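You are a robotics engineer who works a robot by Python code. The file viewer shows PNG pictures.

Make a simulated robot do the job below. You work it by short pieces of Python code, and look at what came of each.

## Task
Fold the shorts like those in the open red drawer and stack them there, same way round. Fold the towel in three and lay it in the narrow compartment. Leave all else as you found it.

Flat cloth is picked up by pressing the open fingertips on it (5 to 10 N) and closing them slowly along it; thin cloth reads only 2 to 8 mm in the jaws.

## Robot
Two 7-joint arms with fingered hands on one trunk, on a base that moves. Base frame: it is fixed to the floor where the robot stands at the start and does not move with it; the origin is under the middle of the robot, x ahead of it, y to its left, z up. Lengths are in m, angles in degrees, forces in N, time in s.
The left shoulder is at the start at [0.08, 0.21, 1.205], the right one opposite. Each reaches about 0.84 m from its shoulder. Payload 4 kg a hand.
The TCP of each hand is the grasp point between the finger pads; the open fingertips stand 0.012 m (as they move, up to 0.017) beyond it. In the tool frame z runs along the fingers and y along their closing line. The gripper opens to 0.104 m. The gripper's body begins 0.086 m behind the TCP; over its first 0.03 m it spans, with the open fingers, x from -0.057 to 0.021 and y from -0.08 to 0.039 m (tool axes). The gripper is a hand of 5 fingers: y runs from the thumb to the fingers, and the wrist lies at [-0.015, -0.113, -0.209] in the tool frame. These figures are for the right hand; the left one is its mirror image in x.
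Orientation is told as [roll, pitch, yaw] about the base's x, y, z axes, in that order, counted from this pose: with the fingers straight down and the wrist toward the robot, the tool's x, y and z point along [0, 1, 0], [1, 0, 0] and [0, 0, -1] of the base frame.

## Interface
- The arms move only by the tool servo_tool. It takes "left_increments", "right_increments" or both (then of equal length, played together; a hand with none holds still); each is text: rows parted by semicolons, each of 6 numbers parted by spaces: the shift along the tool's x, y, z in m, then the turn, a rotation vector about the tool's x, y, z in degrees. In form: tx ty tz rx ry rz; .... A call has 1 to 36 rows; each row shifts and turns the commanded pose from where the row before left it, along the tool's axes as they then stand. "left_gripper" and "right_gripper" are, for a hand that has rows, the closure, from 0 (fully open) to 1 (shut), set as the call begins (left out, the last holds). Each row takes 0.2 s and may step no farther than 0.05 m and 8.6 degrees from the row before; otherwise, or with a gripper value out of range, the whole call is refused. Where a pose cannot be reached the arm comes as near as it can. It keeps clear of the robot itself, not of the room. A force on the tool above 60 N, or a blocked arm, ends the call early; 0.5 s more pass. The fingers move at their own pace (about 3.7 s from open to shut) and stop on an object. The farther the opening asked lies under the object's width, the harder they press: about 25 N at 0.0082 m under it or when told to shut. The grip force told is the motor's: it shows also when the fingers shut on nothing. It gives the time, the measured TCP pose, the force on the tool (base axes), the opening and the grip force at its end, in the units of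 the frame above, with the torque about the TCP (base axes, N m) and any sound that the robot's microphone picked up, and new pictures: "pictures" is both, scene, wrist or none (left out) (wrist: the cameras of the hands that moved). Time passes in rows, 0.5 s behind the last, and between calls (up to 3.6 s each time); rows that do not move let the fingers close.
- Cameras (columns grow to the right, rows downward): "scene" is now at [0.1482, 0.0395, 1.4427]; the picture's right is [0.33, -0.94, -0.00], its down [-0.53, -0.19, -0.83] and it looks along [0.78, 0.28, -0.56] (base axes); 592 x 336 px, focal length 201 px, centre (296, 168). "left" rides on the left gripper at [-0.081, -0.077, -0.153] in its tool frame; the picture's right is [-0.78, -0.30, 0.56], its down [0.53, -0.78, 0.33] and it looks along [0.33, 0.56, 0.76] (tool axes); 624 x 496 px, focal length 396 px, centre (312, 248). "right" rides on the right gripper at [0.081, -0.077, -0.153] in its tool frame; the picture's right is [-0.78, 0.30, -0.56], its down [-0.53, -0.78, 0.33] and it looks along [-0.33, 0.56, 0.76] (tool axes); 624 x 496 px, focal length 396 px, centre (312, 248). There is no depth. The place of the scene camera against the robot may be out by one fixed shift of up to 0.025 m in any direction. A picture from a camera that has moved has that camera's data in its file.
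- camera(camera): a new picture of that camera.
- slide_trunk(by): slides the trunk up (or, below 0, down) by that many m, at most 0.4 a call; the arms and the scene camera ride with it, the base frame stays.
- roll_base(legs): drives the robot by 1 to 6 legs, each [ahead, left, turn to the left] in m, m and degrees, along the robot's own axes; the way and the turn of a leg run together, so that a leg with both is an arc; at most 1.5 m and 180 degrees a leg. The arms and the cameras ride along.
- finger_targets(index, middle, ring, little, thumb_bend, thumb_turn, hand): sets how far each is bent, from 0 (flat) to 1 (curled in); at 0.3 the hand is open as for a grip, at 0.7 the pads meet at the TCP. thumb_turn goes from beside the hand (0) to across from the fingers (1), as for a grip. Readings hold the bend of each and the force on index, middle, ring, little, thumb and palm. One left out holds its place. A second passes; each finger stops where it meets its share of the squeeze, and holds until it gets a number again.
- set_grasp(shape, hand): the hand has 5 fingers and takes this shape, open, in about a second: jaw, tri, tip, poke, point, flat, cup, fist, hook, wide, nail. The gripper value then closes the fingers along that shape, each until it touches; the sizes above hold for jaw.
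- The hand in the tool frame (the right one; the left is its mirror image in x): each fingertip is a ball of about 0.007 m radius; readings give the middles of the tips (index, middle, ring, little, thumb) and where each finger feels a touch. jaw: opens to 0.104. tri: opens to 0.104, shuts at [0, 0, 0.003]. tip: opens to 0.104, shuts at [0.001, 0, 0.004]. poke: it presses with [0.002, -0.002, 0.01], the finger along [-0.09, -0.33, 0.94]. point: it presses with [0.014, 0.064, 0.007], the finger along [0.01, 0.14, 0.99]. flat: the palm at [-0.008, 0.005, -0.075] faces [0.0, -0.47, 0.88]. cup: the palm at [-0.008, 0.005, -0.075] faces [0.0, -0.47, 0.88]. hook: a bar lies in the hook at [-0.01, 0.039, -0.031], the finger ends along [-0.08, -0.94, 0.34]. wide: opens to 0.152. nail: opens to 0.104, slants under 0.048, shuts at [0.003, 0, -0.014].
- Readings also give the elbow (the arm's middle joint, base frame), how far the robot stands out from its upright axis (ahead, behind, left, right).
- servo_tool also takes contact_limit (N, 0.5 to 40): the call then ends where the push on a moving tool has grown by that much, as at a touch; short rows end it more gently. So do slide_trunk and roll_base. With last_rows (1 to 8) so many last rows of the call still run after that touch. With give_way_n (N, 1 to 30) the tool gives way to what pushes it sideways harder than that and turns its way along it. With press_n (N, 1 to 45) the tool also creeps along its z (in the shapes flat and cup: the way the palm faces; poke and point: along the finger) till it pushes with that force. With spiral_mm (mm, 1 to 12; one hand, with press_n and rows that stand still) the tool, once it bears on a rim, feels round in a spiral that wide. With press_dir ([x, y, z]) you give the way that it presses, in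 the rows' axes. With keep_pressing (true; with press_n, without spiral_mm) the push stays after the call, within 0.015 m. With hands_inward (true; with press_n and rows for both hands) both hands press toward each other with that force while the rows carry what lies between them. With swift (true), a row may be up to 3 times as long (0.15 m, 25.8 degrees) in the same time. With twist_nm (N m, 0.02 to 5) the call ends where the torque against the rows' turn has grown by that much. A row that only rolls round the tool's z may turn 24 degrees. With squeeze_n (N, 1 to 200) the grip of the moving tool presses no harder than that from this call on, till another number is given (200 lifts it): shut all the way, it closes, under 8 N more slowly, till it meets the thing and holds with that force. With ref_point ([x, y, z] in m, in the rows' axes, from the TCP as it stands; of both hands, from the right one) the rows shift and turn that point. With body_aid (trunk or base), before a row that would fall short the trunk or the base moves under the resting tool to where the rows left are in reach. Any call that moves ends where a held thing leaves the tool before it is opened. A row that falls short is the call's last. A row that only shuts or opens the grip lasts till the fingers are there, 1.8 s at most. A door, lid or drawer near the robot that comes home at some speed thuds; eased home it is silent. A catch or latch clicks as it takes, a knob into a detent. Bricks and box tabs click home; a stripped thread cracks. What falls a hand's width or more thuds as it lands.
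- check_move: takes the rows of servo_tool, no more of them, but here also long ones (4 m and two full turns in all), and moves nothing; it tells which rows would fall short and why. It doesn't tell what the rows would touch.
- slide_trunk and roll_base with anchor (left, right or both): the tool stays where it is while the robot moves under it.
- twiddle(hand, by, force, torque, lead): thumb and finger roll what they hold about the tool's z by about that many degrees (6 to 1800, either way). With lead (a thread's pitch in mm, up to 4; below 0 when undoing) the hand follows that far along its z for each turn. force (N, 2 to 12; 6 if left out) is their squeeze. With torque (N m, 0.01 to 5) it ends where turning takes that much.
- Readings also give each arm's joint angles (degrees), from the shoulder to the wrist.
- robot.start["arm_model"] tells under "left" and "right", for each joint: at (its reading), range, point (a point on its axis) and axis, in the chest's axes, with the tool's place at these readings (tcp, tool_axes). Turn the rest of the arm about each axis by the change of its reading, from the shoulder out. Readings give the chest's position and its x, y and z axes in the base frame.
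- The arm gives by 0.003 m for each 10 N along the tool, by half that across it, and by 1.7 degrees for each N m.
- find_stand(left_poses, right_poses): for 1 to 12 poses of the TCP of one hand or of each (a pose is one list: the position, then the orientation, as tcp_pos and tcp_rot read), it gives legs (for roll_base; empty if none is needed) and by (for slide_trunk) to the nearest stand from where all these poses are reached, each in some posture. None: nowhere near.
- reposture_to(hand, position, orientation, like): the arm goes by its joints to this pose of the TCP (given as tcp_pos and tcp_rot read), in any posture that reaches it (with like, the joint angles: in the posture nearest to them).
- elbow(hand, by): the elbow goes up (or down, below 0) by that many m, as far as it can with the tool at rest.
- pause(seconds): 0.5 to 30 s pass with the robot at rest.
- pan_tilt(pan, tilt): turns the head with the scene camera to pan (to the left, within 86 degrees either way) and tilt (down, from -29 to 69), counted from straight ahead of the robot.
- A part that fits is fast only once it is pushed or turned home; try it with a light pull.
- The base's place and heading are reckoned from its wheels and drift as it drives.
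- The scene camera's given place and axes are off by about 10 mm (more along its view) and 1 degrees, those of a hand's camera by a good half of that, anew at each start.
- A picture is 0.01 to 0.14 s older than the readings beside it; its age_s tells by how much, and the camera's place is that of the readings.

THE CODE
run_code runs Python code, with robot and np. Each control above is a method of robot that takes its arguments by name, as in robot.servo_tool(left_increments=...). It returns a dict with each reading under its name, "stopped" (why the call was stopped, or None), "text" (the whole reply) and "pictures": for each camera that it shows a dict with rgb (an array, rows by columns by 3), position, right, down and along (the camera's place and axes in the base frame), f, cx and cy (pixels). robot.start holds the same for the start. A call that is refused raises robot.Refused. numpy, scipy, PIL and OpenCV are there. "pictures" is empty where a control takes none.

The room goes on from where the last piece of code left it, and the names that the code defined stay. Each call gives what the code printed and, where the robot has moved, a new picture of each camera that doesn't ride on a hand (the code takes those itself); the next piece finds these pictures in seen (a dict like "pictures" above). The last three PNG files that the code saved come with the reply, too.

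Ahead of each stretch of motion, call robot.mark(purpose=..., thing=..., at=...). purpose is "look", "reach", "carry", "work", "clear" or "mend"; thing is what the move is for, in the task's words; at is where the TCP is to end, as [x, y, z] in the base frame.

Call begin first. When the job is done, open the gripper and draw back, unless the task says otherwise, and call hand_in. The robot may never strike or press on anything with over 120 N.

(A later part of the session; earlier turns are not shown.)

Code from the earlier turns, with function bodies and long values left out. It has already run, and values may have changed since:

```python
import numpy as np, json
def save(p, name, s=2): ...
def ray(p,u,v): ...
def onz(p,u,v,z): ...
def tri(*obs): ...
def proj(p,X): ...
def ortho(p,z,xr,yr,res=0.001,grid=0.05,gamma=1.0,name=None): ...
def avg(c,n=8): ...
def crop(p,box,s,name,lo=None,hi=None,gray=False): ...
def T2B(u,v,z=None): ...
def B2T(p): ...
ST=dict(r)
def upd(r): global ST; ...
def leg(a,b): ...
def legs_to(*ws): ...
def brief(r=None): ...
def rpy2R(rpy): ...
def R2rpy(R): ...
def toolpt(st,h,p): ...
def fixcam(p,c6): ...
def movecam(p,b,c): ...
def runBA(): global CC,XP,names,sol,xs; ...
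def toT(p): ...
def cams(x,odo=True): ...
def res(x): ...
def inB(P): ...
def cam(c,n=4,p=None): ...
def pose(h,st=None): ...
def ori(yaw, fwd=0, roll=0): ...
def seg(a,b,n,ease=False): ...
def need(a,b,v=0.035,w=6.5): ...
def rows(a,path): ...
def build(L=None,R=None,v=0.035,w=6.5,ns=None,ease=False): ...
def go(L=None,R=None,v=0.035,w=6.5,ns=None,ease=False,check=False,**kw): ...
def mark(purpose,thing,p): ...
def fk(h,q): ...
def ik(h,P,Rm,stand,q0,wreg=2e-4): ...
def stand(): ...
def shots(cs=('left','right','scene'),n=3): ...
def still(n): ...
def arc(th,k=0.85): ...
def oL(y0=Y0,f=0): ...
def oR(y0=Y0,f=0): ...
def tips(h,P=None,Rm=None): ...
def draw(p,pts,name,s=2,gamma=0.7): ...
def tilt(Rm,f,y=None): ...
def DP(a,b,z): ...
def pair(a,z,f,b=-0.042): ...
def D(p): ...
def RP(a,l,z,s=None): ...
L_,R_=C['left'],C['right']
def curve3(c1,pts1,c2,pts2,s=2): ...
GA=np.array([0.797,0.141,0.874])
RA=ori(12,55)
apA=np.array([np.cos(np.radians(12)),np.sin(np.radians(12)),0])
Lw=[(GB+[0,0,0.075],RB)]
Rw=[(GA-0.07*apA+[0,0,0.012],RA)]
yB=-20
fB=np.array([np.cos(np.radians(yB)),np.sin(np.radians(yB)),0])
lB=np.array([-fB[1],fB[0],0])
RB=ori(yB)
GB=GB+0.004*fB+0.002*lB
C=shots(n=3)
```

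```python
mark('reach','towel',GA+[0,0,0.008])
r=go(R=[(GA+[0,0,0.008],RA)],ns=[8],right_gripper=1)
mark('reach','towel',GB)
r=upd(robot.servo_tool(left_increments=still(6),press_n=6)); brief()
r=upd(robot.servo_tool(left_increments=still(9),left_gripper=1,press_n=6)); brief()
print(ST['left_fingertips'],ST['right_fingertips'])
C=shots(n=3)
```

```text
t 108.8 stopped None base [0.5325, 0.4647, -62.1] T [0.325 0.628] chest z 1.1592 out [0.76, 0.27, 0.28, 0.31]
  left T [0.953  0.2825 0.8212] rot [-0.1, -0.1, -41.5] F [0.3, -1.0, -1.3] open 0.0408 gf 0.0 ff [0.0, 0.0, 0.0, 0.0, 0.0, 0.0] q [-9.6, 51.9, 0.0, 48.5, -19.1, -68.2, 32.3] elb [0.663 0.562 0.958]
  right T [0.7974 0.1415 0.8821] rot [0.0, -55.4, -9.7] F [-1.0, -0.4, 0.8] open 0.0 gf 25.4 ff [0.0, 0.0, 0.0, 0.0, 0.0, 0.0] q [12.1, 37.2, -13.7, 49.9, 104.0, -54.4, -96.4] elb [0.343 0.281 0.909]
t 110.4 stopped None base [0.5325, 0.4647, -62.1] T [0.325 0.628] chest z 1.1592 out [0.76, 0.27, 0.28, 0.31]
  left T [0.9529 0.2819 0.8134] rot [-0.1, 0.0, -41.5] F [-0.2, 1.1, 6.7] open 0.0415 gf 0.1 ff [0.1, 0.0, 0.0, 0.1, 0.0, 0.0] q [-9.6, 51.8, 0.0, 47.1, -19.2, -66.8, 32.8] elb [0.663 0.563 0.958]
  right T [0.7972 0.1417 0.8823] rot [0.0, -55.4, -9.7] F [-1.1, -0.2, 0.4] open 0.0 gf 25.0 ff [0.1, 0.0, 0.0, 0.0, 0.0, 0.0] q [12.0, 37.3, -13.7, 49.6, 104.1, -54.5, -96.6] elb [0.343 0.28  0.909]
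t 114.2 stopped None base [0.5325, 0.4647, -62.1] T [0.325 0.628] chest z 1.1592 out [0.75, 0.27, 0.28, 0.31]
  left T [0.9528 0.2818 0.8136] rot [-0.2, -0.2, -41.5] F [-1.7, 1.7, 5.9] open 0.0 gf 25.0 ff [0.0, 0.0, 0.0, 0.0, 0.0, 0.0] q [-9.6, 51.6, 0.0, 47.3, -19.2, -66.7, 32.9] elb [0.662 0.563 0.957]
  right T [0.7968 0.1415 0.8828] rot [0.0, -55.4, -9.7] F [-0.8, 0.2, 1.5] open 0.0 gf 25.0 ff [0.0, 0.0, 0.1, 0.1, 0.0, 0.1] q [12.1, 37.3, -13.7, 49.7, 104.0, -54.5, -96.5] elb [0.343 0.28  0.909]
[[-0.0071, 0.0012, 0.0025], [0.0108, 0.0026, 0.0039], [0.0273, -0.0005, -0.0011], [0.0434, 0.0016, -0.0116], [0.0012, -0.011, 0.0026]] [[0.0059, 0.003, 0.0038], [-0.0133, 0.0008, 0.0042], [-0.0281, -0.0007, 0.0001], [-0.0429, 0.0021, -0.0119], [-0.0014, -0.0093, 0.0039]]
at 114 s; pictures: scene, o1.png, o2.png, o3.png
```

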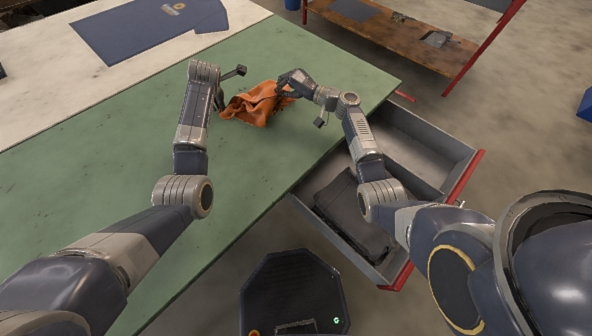

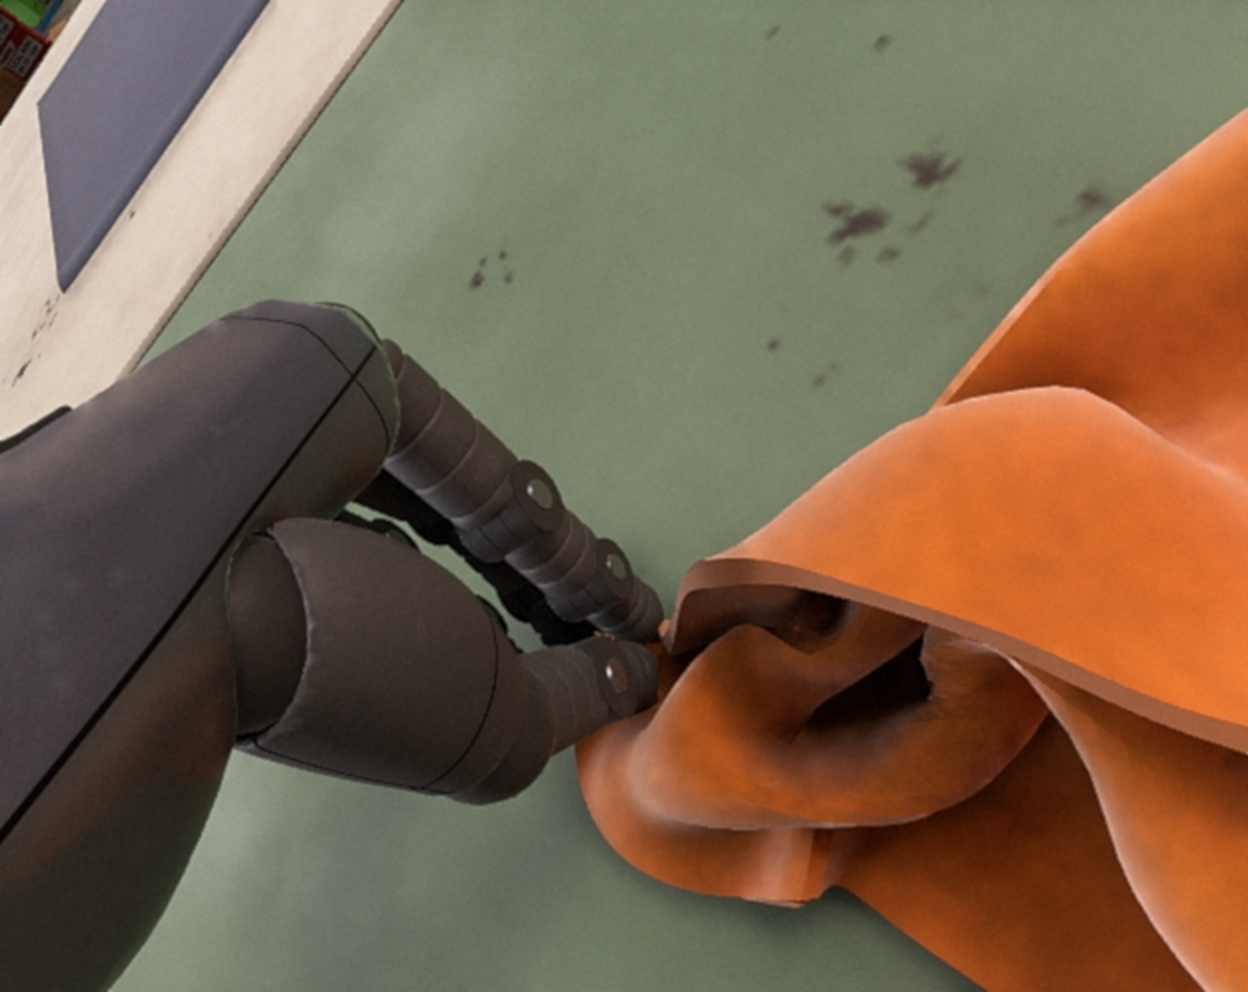

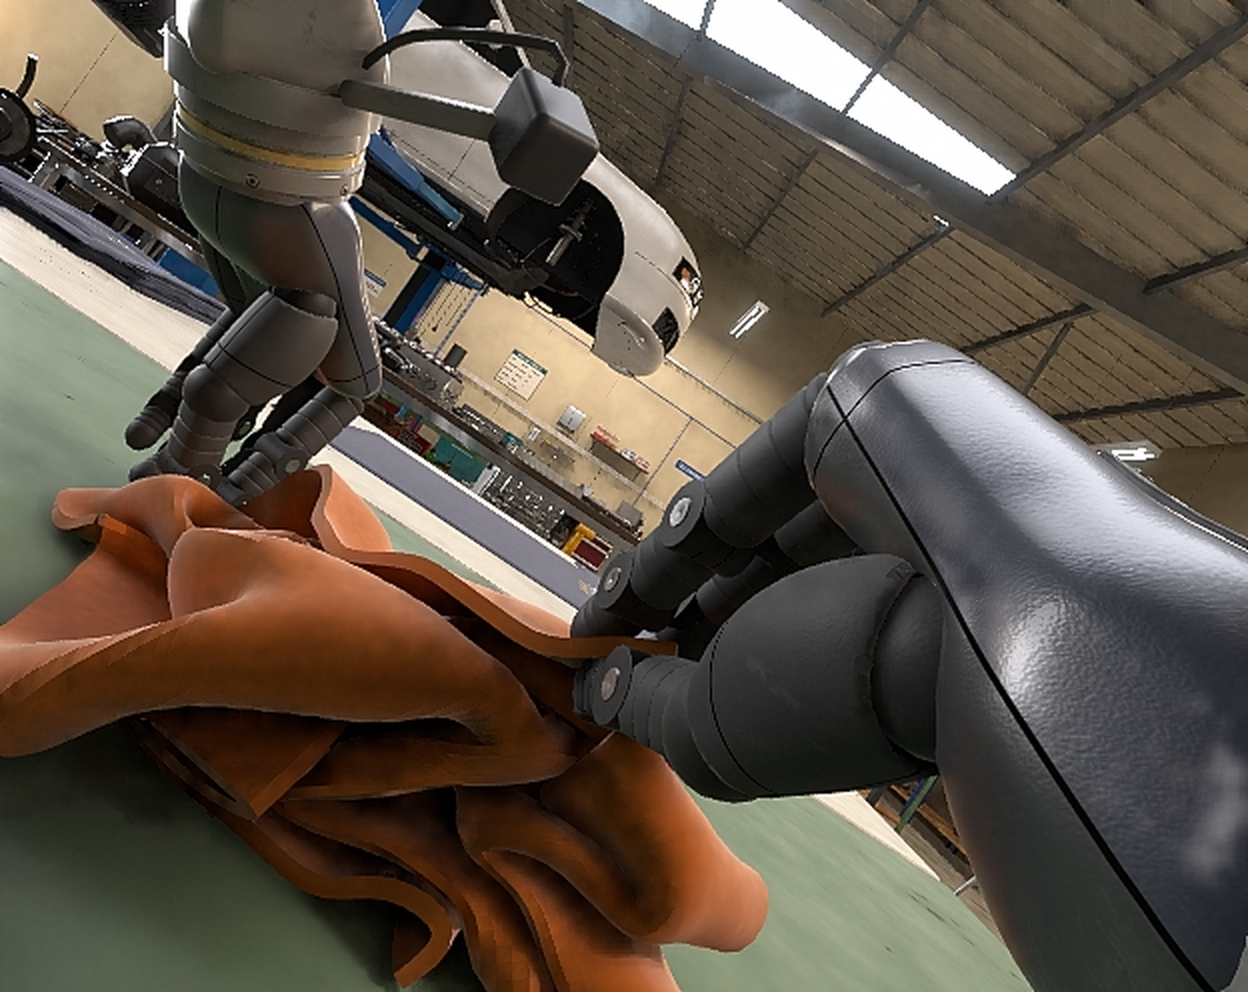

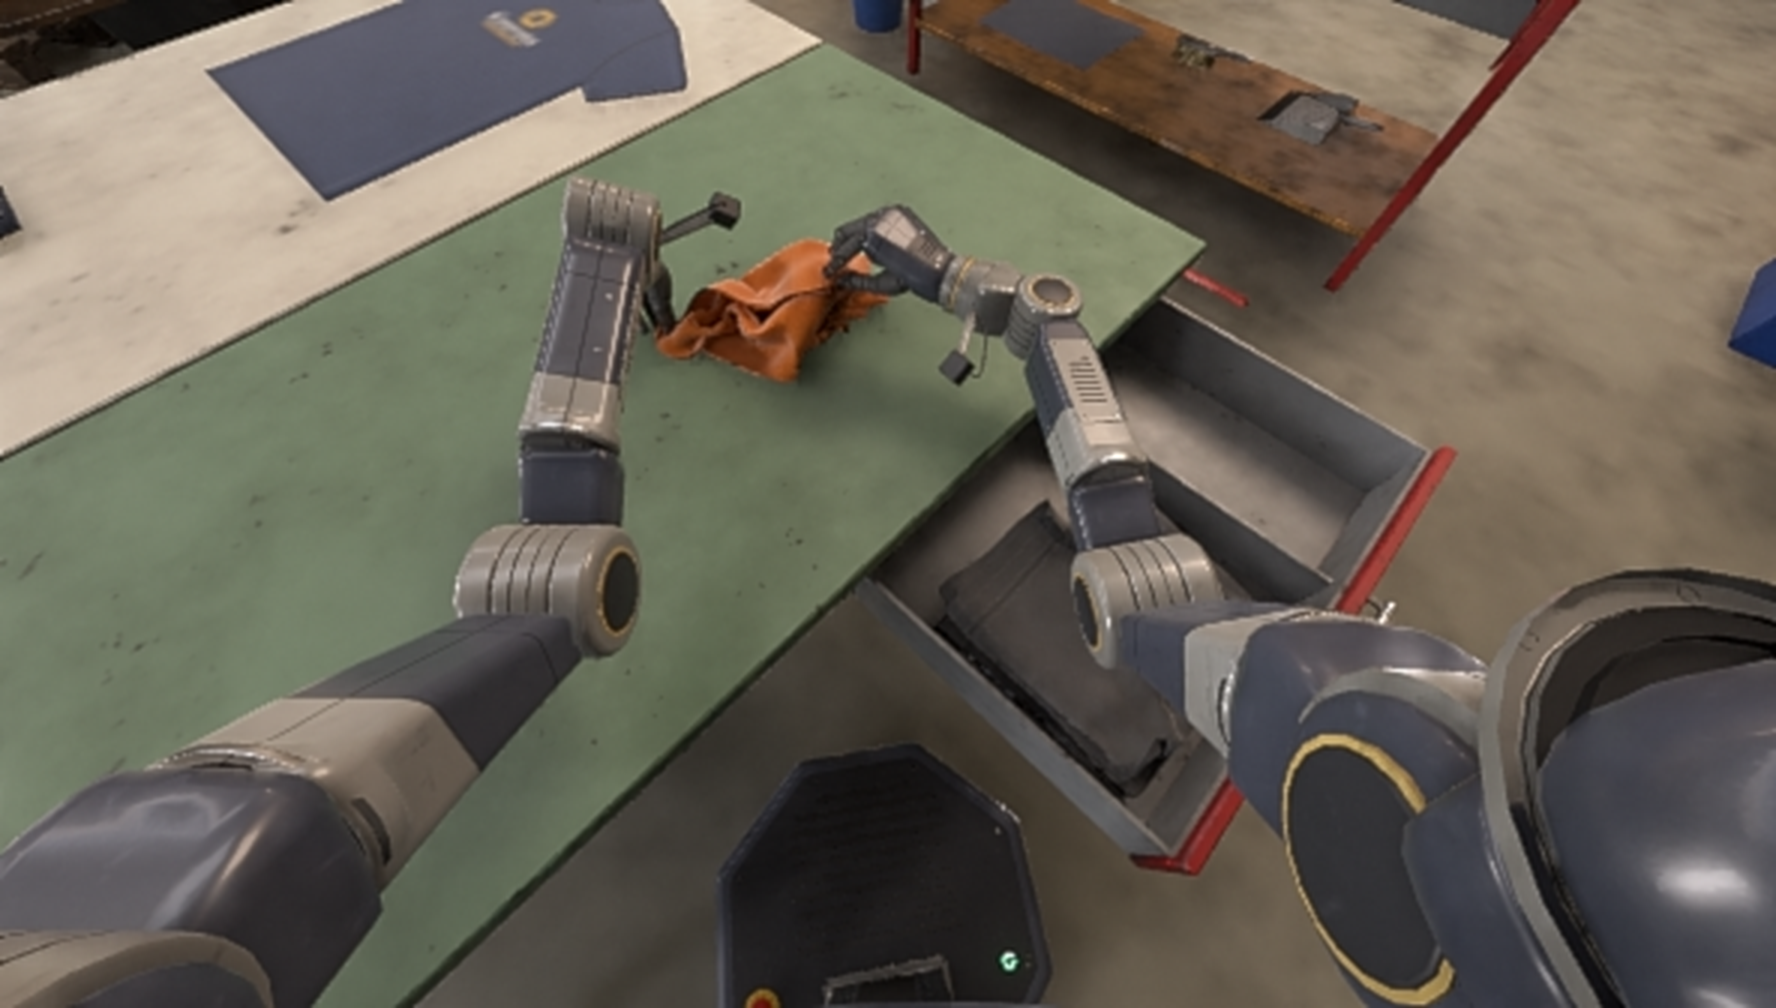

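```python
hd=stand()[2]
def both(a,z,f,w=0.12,l=0.0,toe=5):
    hd=stand()[2]
    return (RP(a,l+w,z),tilt(ori(hd-toe),f,hd)),(RP(a,l-w,z),tilt(ori(hd+toe),f,hd))
l,rr=both(0.66,1.06,30,0.118,0.03); print(l[0],rr[0])
Lw=[(pose('left')[0]+[0,0,0.05],pose('left')[1]),l]; Rw=[(pose('right')[0]+[0,0,0.03],pose('right')[1]),rr]
r=go(Lw,Rw,ns=[3,11],check=True)
if 'every row is in reach' in r['text']:
    mark('work','towel',rr[0])
    r=go(Lw,Rw,ns=[3,11])
    C=shots(n=3)
```

```text
[0.92256788 0.31038812 1.06      ] [0.76898517 0.13120009 1.06      ]
every row is in reach
left fingertips at the last pose, as now bent (base frame): [[0.967, -0.055, 1.052], [0.984, -0.05, 1.053], [0.997, -0.038, 1.055], [1.01, -0.029, 1.068], [0.97, -0.042, 1.047]]
right fingertips at the last pose, as now bent (base frame): [[0.772, -0.16, 1.058], [0.755, -0.169, 1.057], [0.74, -0.173, 1.061], [0.726, -0.178, 1.073], [0.76, -0.155, 1.052]]
t 118.1 stopped None base [0.5325, 0.4647, -62.1] T [0.325 0.628] chest z 1.1596 out [0.69, 0.27, 0.28, 0.28]
  left T [0.9234 0.3106 1.0549] rot [2.9, -29.3, -67.7] F [-0.6, -0.8, -2.4] open 0.0 gf 24.5 ff [0.1, 0.0, 0.0, 0.0, 0.0, 0.0] q [-3.7, 46.7, -2.1, 93.8, -1.4, -74.1, -0.1] elb [0.667 0.591 0.94 ]
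  right T [0.7694 0.1323 1.0598] rot [-3.1, -30.2, -56.1] F [0.3, -0.3, -0.1] open 0.0 gf 24.9 ff [0.0, 0.1, 0.0, 0.1, 0.0, 0.0] q [0.7, 50.4, -22.1, 91.4, -2.9, -74.3, 17.4] elb [0.406 0.265 0.954]
at 118 s; pictures: scene, o1.png, o2.png, o3.png
```

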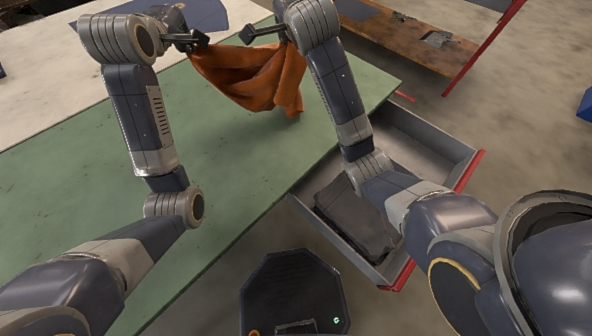

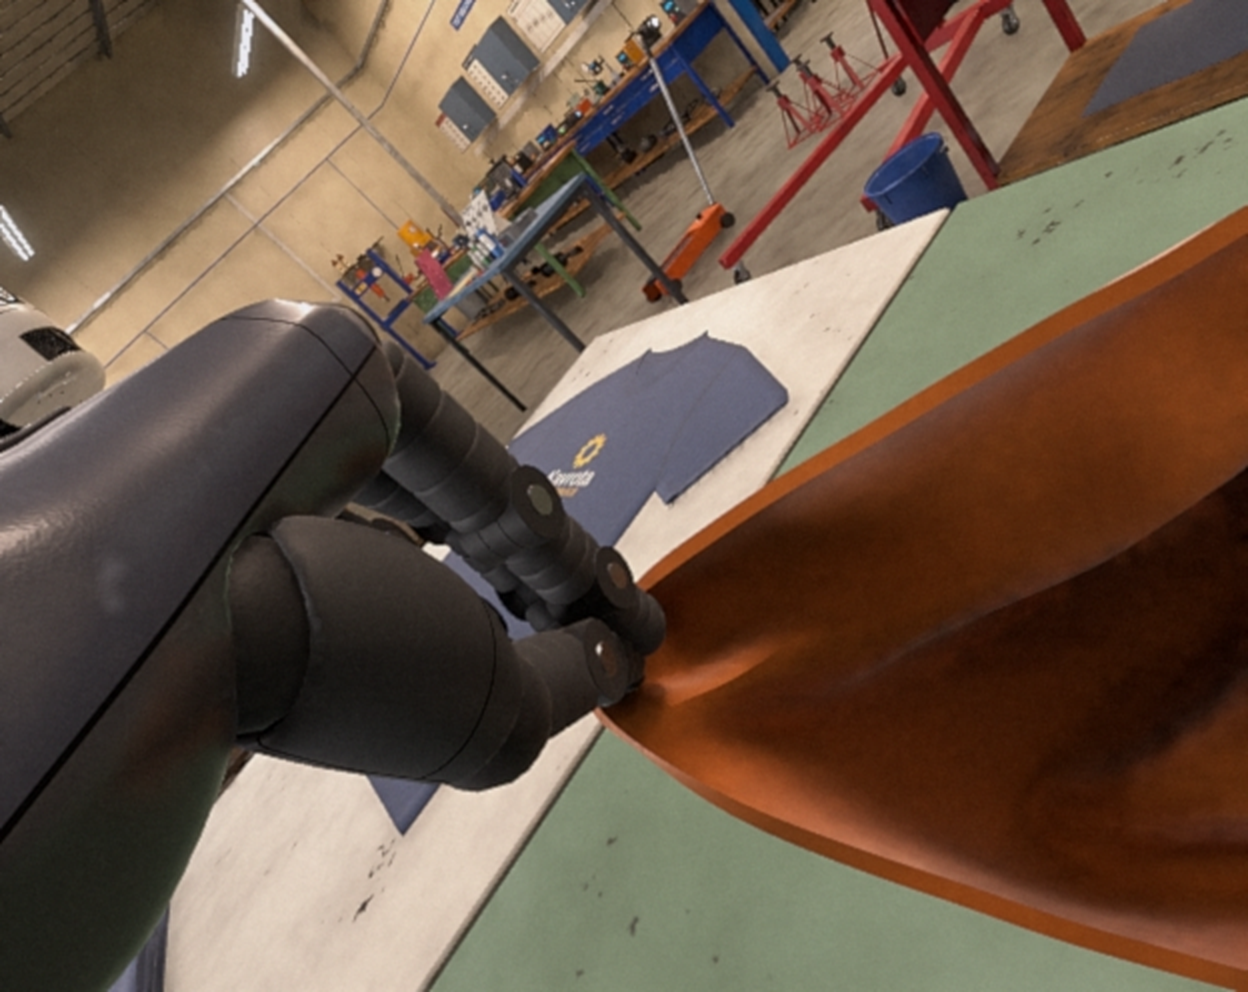

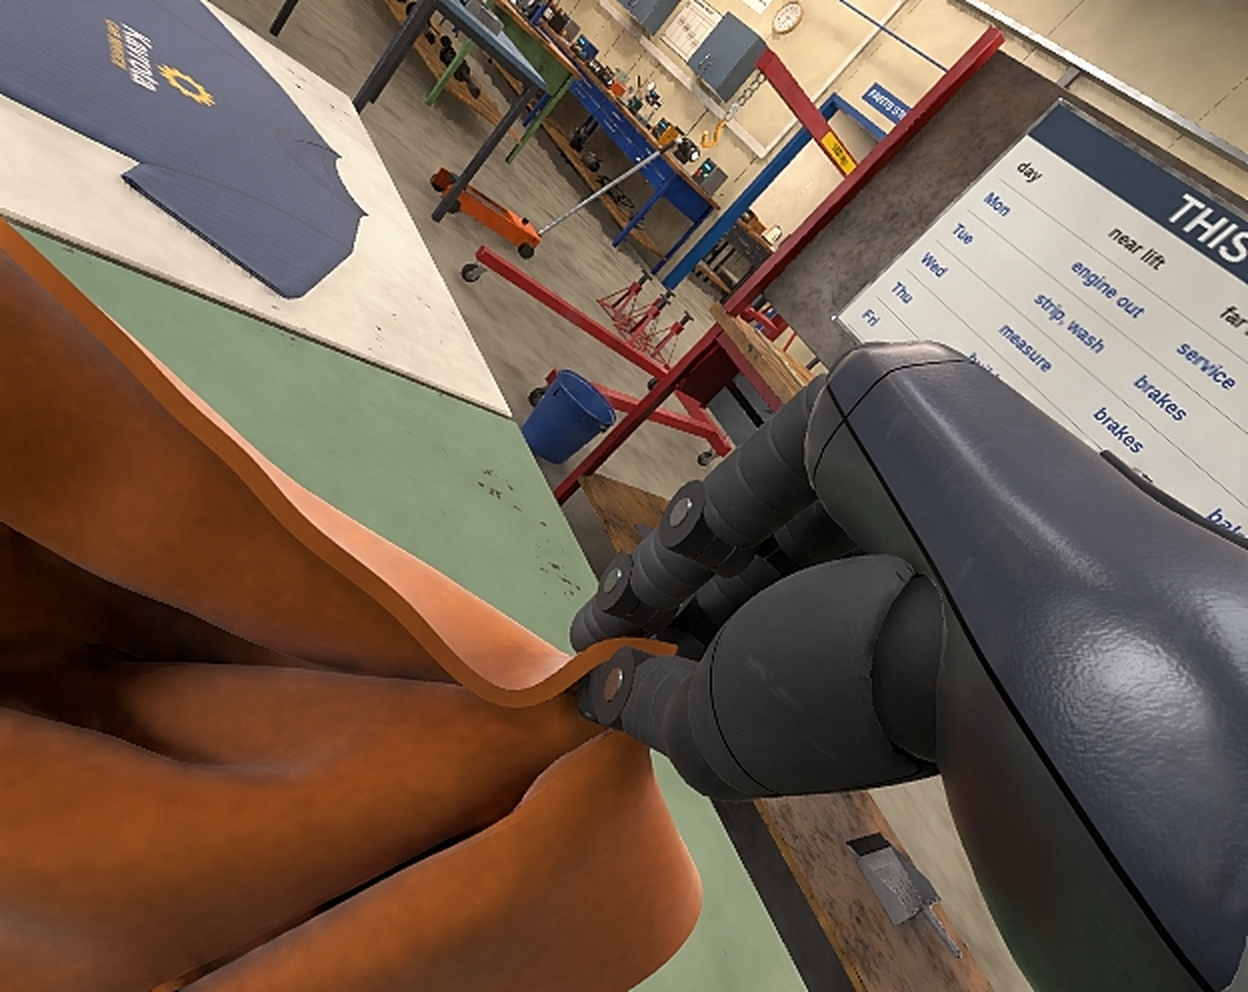

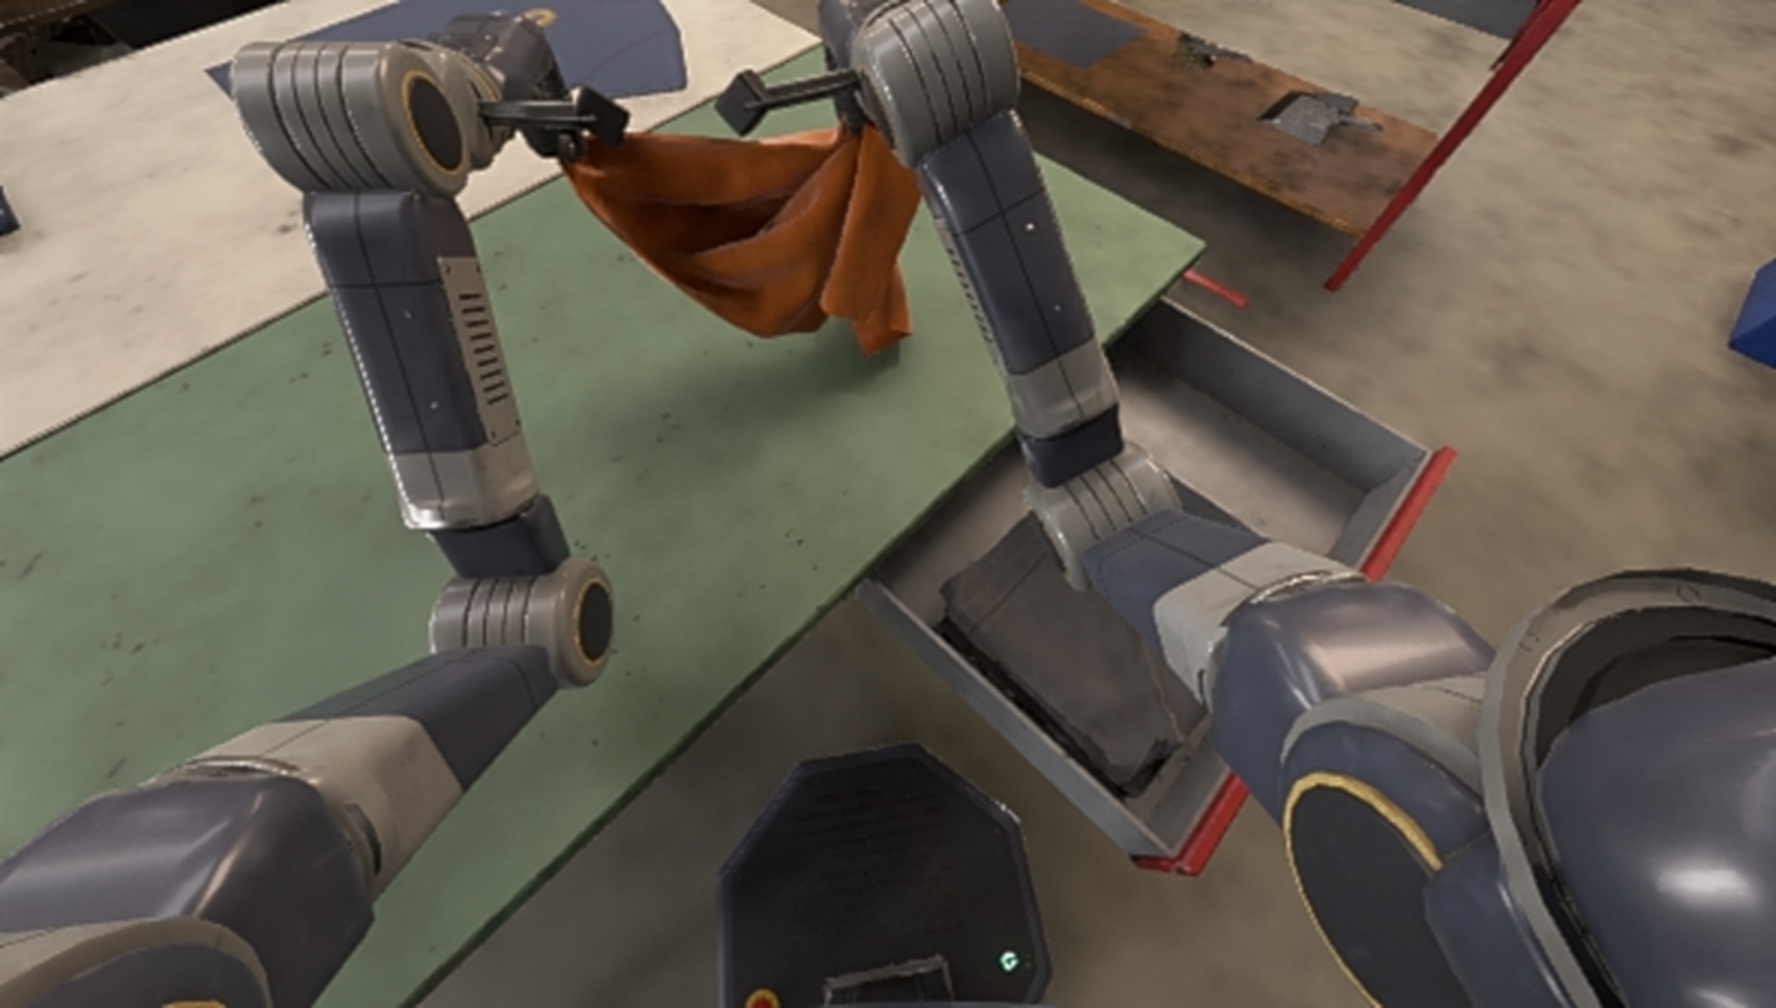

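```python
pr,Rr=pose('right'); pl,Rl=pose('left')
mark('mend','towel',RP(0.56,-0.20,0.98))
Rw=[(pr-[0,0,0.015],Rr),(RP(0.52,-0.22,0.96),ori(hd+20,45))]
Lw=[(pl,Rl),(RP(0.64,0.07,1.13),ori(hd-10,35))]
r=go(Lw,Rw,ns=[5,7],check=True)
r=go(Lw,Rw,ns=[5,7],right_gripper=0.5)
mark('mend','towel',RP(0.64,0.07,1.42))
r=upd(robot.slide_trunk(by=0.29)); brief()
C=shots(n=3)
```

```text
every row is in reach
left fingertips at the last pose, as now bent (base frame): [[0.886, -0.069, 1.126], [0.904, -0.069, 1.128], [0.919, -0.059, 1.129], [0.932, -0.05, 1.141], [0.894, -0.064, 1.125]]
right fingertips at the last pose, as now bent (base frame): [[0.588, -0.096, 0.959], [0.576, -0.11, 0.958], [0.562, -0.118, 0.96], [0.547, -0.125, 0.97], [0.577, -0.097, 0.953]]
t 121.3 stopped None base [0.5325, 0.4647, -62.1] T [0.325 0.628] chest z 1.1596 out [0.67, 0.27, 0.28, 0.37]
  left T [0.8559 0.2638 1.1303] rot [0.3, -35.1, -72.3] F [0.2, 0.2, -2.4] open 0.0 gf 24.8 ff [0.1, 0.0, 0.0, 0.0, 0.0, 0.1] q [-10.5, 54.0, -4.4, 96.5, -2.0, -78.3, 4.5] elb [0.666 0.556 0.967]
  right T [0.5762 0.1216 0.96  ] rot [0.4, -44.8, -42.5] F [0.1, -1.3, 1.6] open 0.052 gf 0.1 ff [0.0, 0.0, 0.0, 0.0, 0.1, 0.1] q [36.5, 4.6, -13.7, 116.2, 54.7, -56.0, -44.0] elb [0.242 0.41  0.859]
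t 125.5 stopped None base [0.5325, 0.4647, -62.1] T [0.325 0.628] chest z 1.4489 out [0.67, 0.27, 0.28, 0.37]
  left T [0.8564 0.2634 1.4197] rot [0.3, -35.1, -72.3] F [0.1, -0.2, -2.7] open 0.0 gf 24.5 ff [0.1, 0.1, 0.1, 0.0, 0.1, 0.1] q [-10.3, 54.0, -4.4, 96.6, -1.9, -78.3, 4.5] elb [0.666 0.556 1.256]
  right T [0.5761 0.1217 1.2495] rot [0.4, -44.7, -42.5] F [0.4, -2.3, 1.8] open 0.052 gf 0.2 ff [0.0, 0.0, 0.0, 0.0, 0.0, 0.0] q [37.8, 4.5, -15.1, 116.4, 54.5, -56.0, -43.7] elb [0.242 0.41  1.148]
at 126 s; pictures: scene, o1.png, o2.png, o3.png
```

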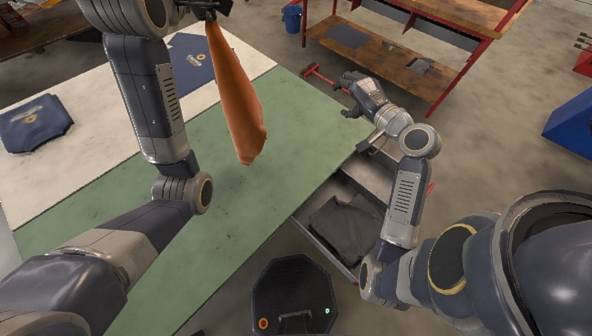

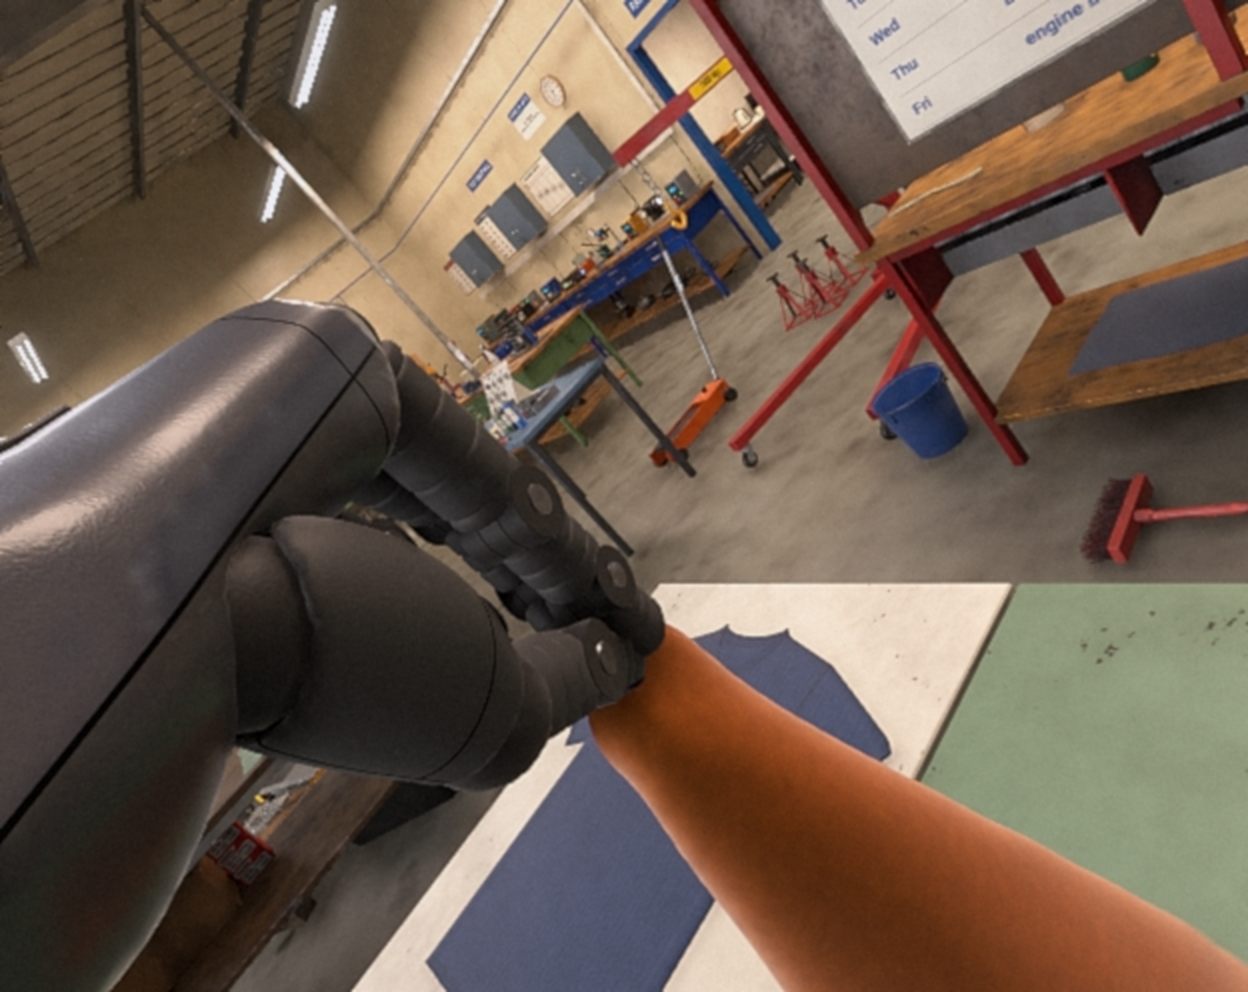

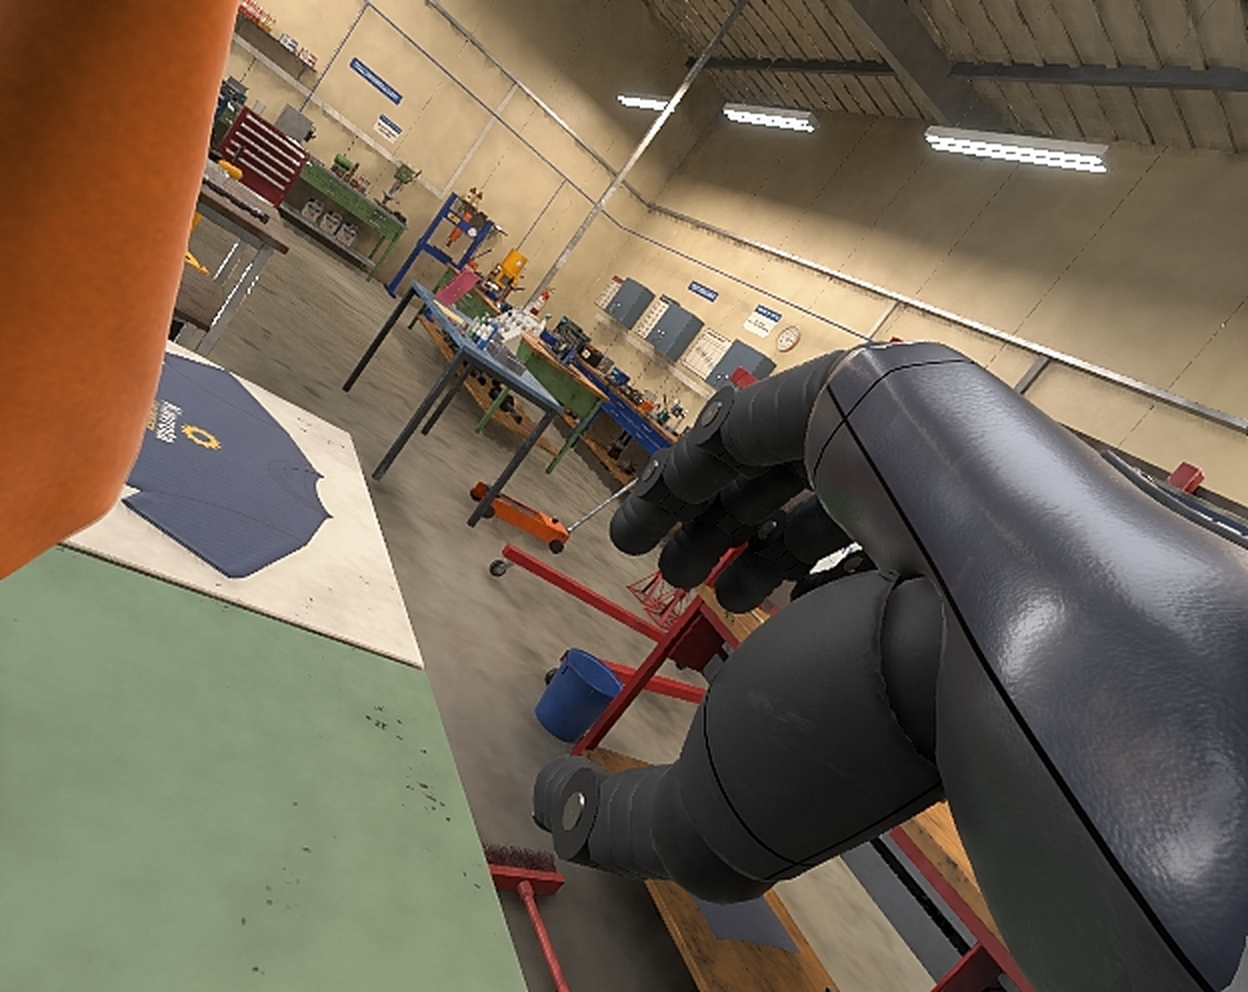

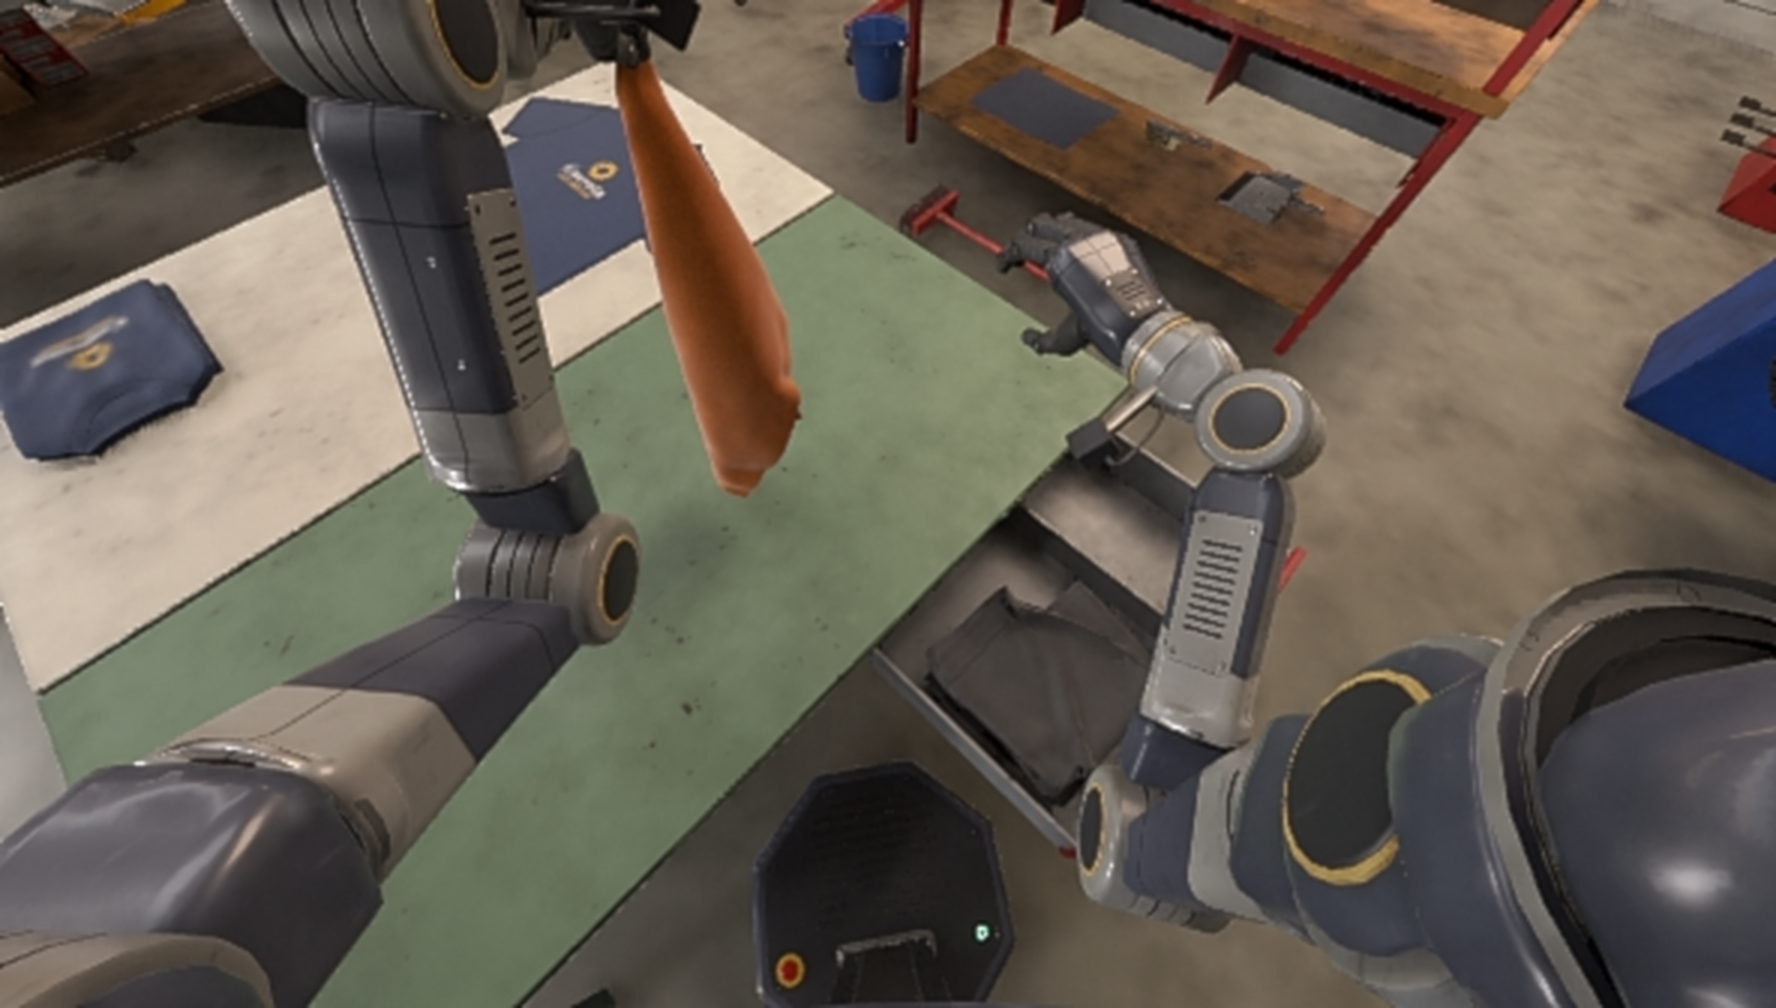

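```python
Lw=[(RP(0.58,0.07,1.42),ori(hd-100,35))]; Rw=[(RP(0.50,-0.20,1.15),ori(hd+65,50))]
r=go(Lw,Rw,ns=[15],ease=True,check=True)
if 'every row is in reach' in r['text']:
    mark('mend','towel',Rw[0][0])
    r=go(Lw,Rw,ns=[15],ease=True)
    C=shots(('right','scene'),n=3)
```

```text
every row is in reach
left fingertips at the last pose, as now bent (base frame): [[0.865, -0.007, 1.417], [0.863, -0.025, 1.419], [0.875, -0.04, 1.42], [0.884, -0.053, 1.431], [0.87, -0.015, 1.415]]
right fingertips at the last pose, as now bent (base frame): [[0.614, -0.063, 1.174], [0.615, -0.08, 1.174], [0.613, -0.097, 1.176], [0.605, -0.112, 1.186], [0.571, -0.072, 1.123]]
t 133.3 stopped None base [0.5325, 0.4647, -62.1] T [0.325 0.628] chest z 1.4489 out [0.69, 0.27, 0.33, 0.46]
  left T [0.8114 0.3037 1.4197] rot [-0.1, -35.1, -162.4] F [1.2, 0.7, -1.9] open 0.0 gf 24.6 ff [0.0, 0.1, 0.1, 0.1, 0.1, 0.0] q [5.6, 80.6, 5.9, 35.0, 74.6, -114.9, -69.7] elb [0.758 0.564 1.381]
  right T [0.575  0.1502 1.1509] rot [0.0, -49.8, 2.9] F [0.1, 0.9, 2.5] open 0.052 gf 0.1 ff [0.0, 0.1, 0.1, 0.0, 0.0, 0.0] q [40.5, 22.4, -13.3, 71.3, 92.1, -93.2, -87.1] elb [0.256 0.32  1.164]
at 133 s; pictures: scene, o1.png, o2.png
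```

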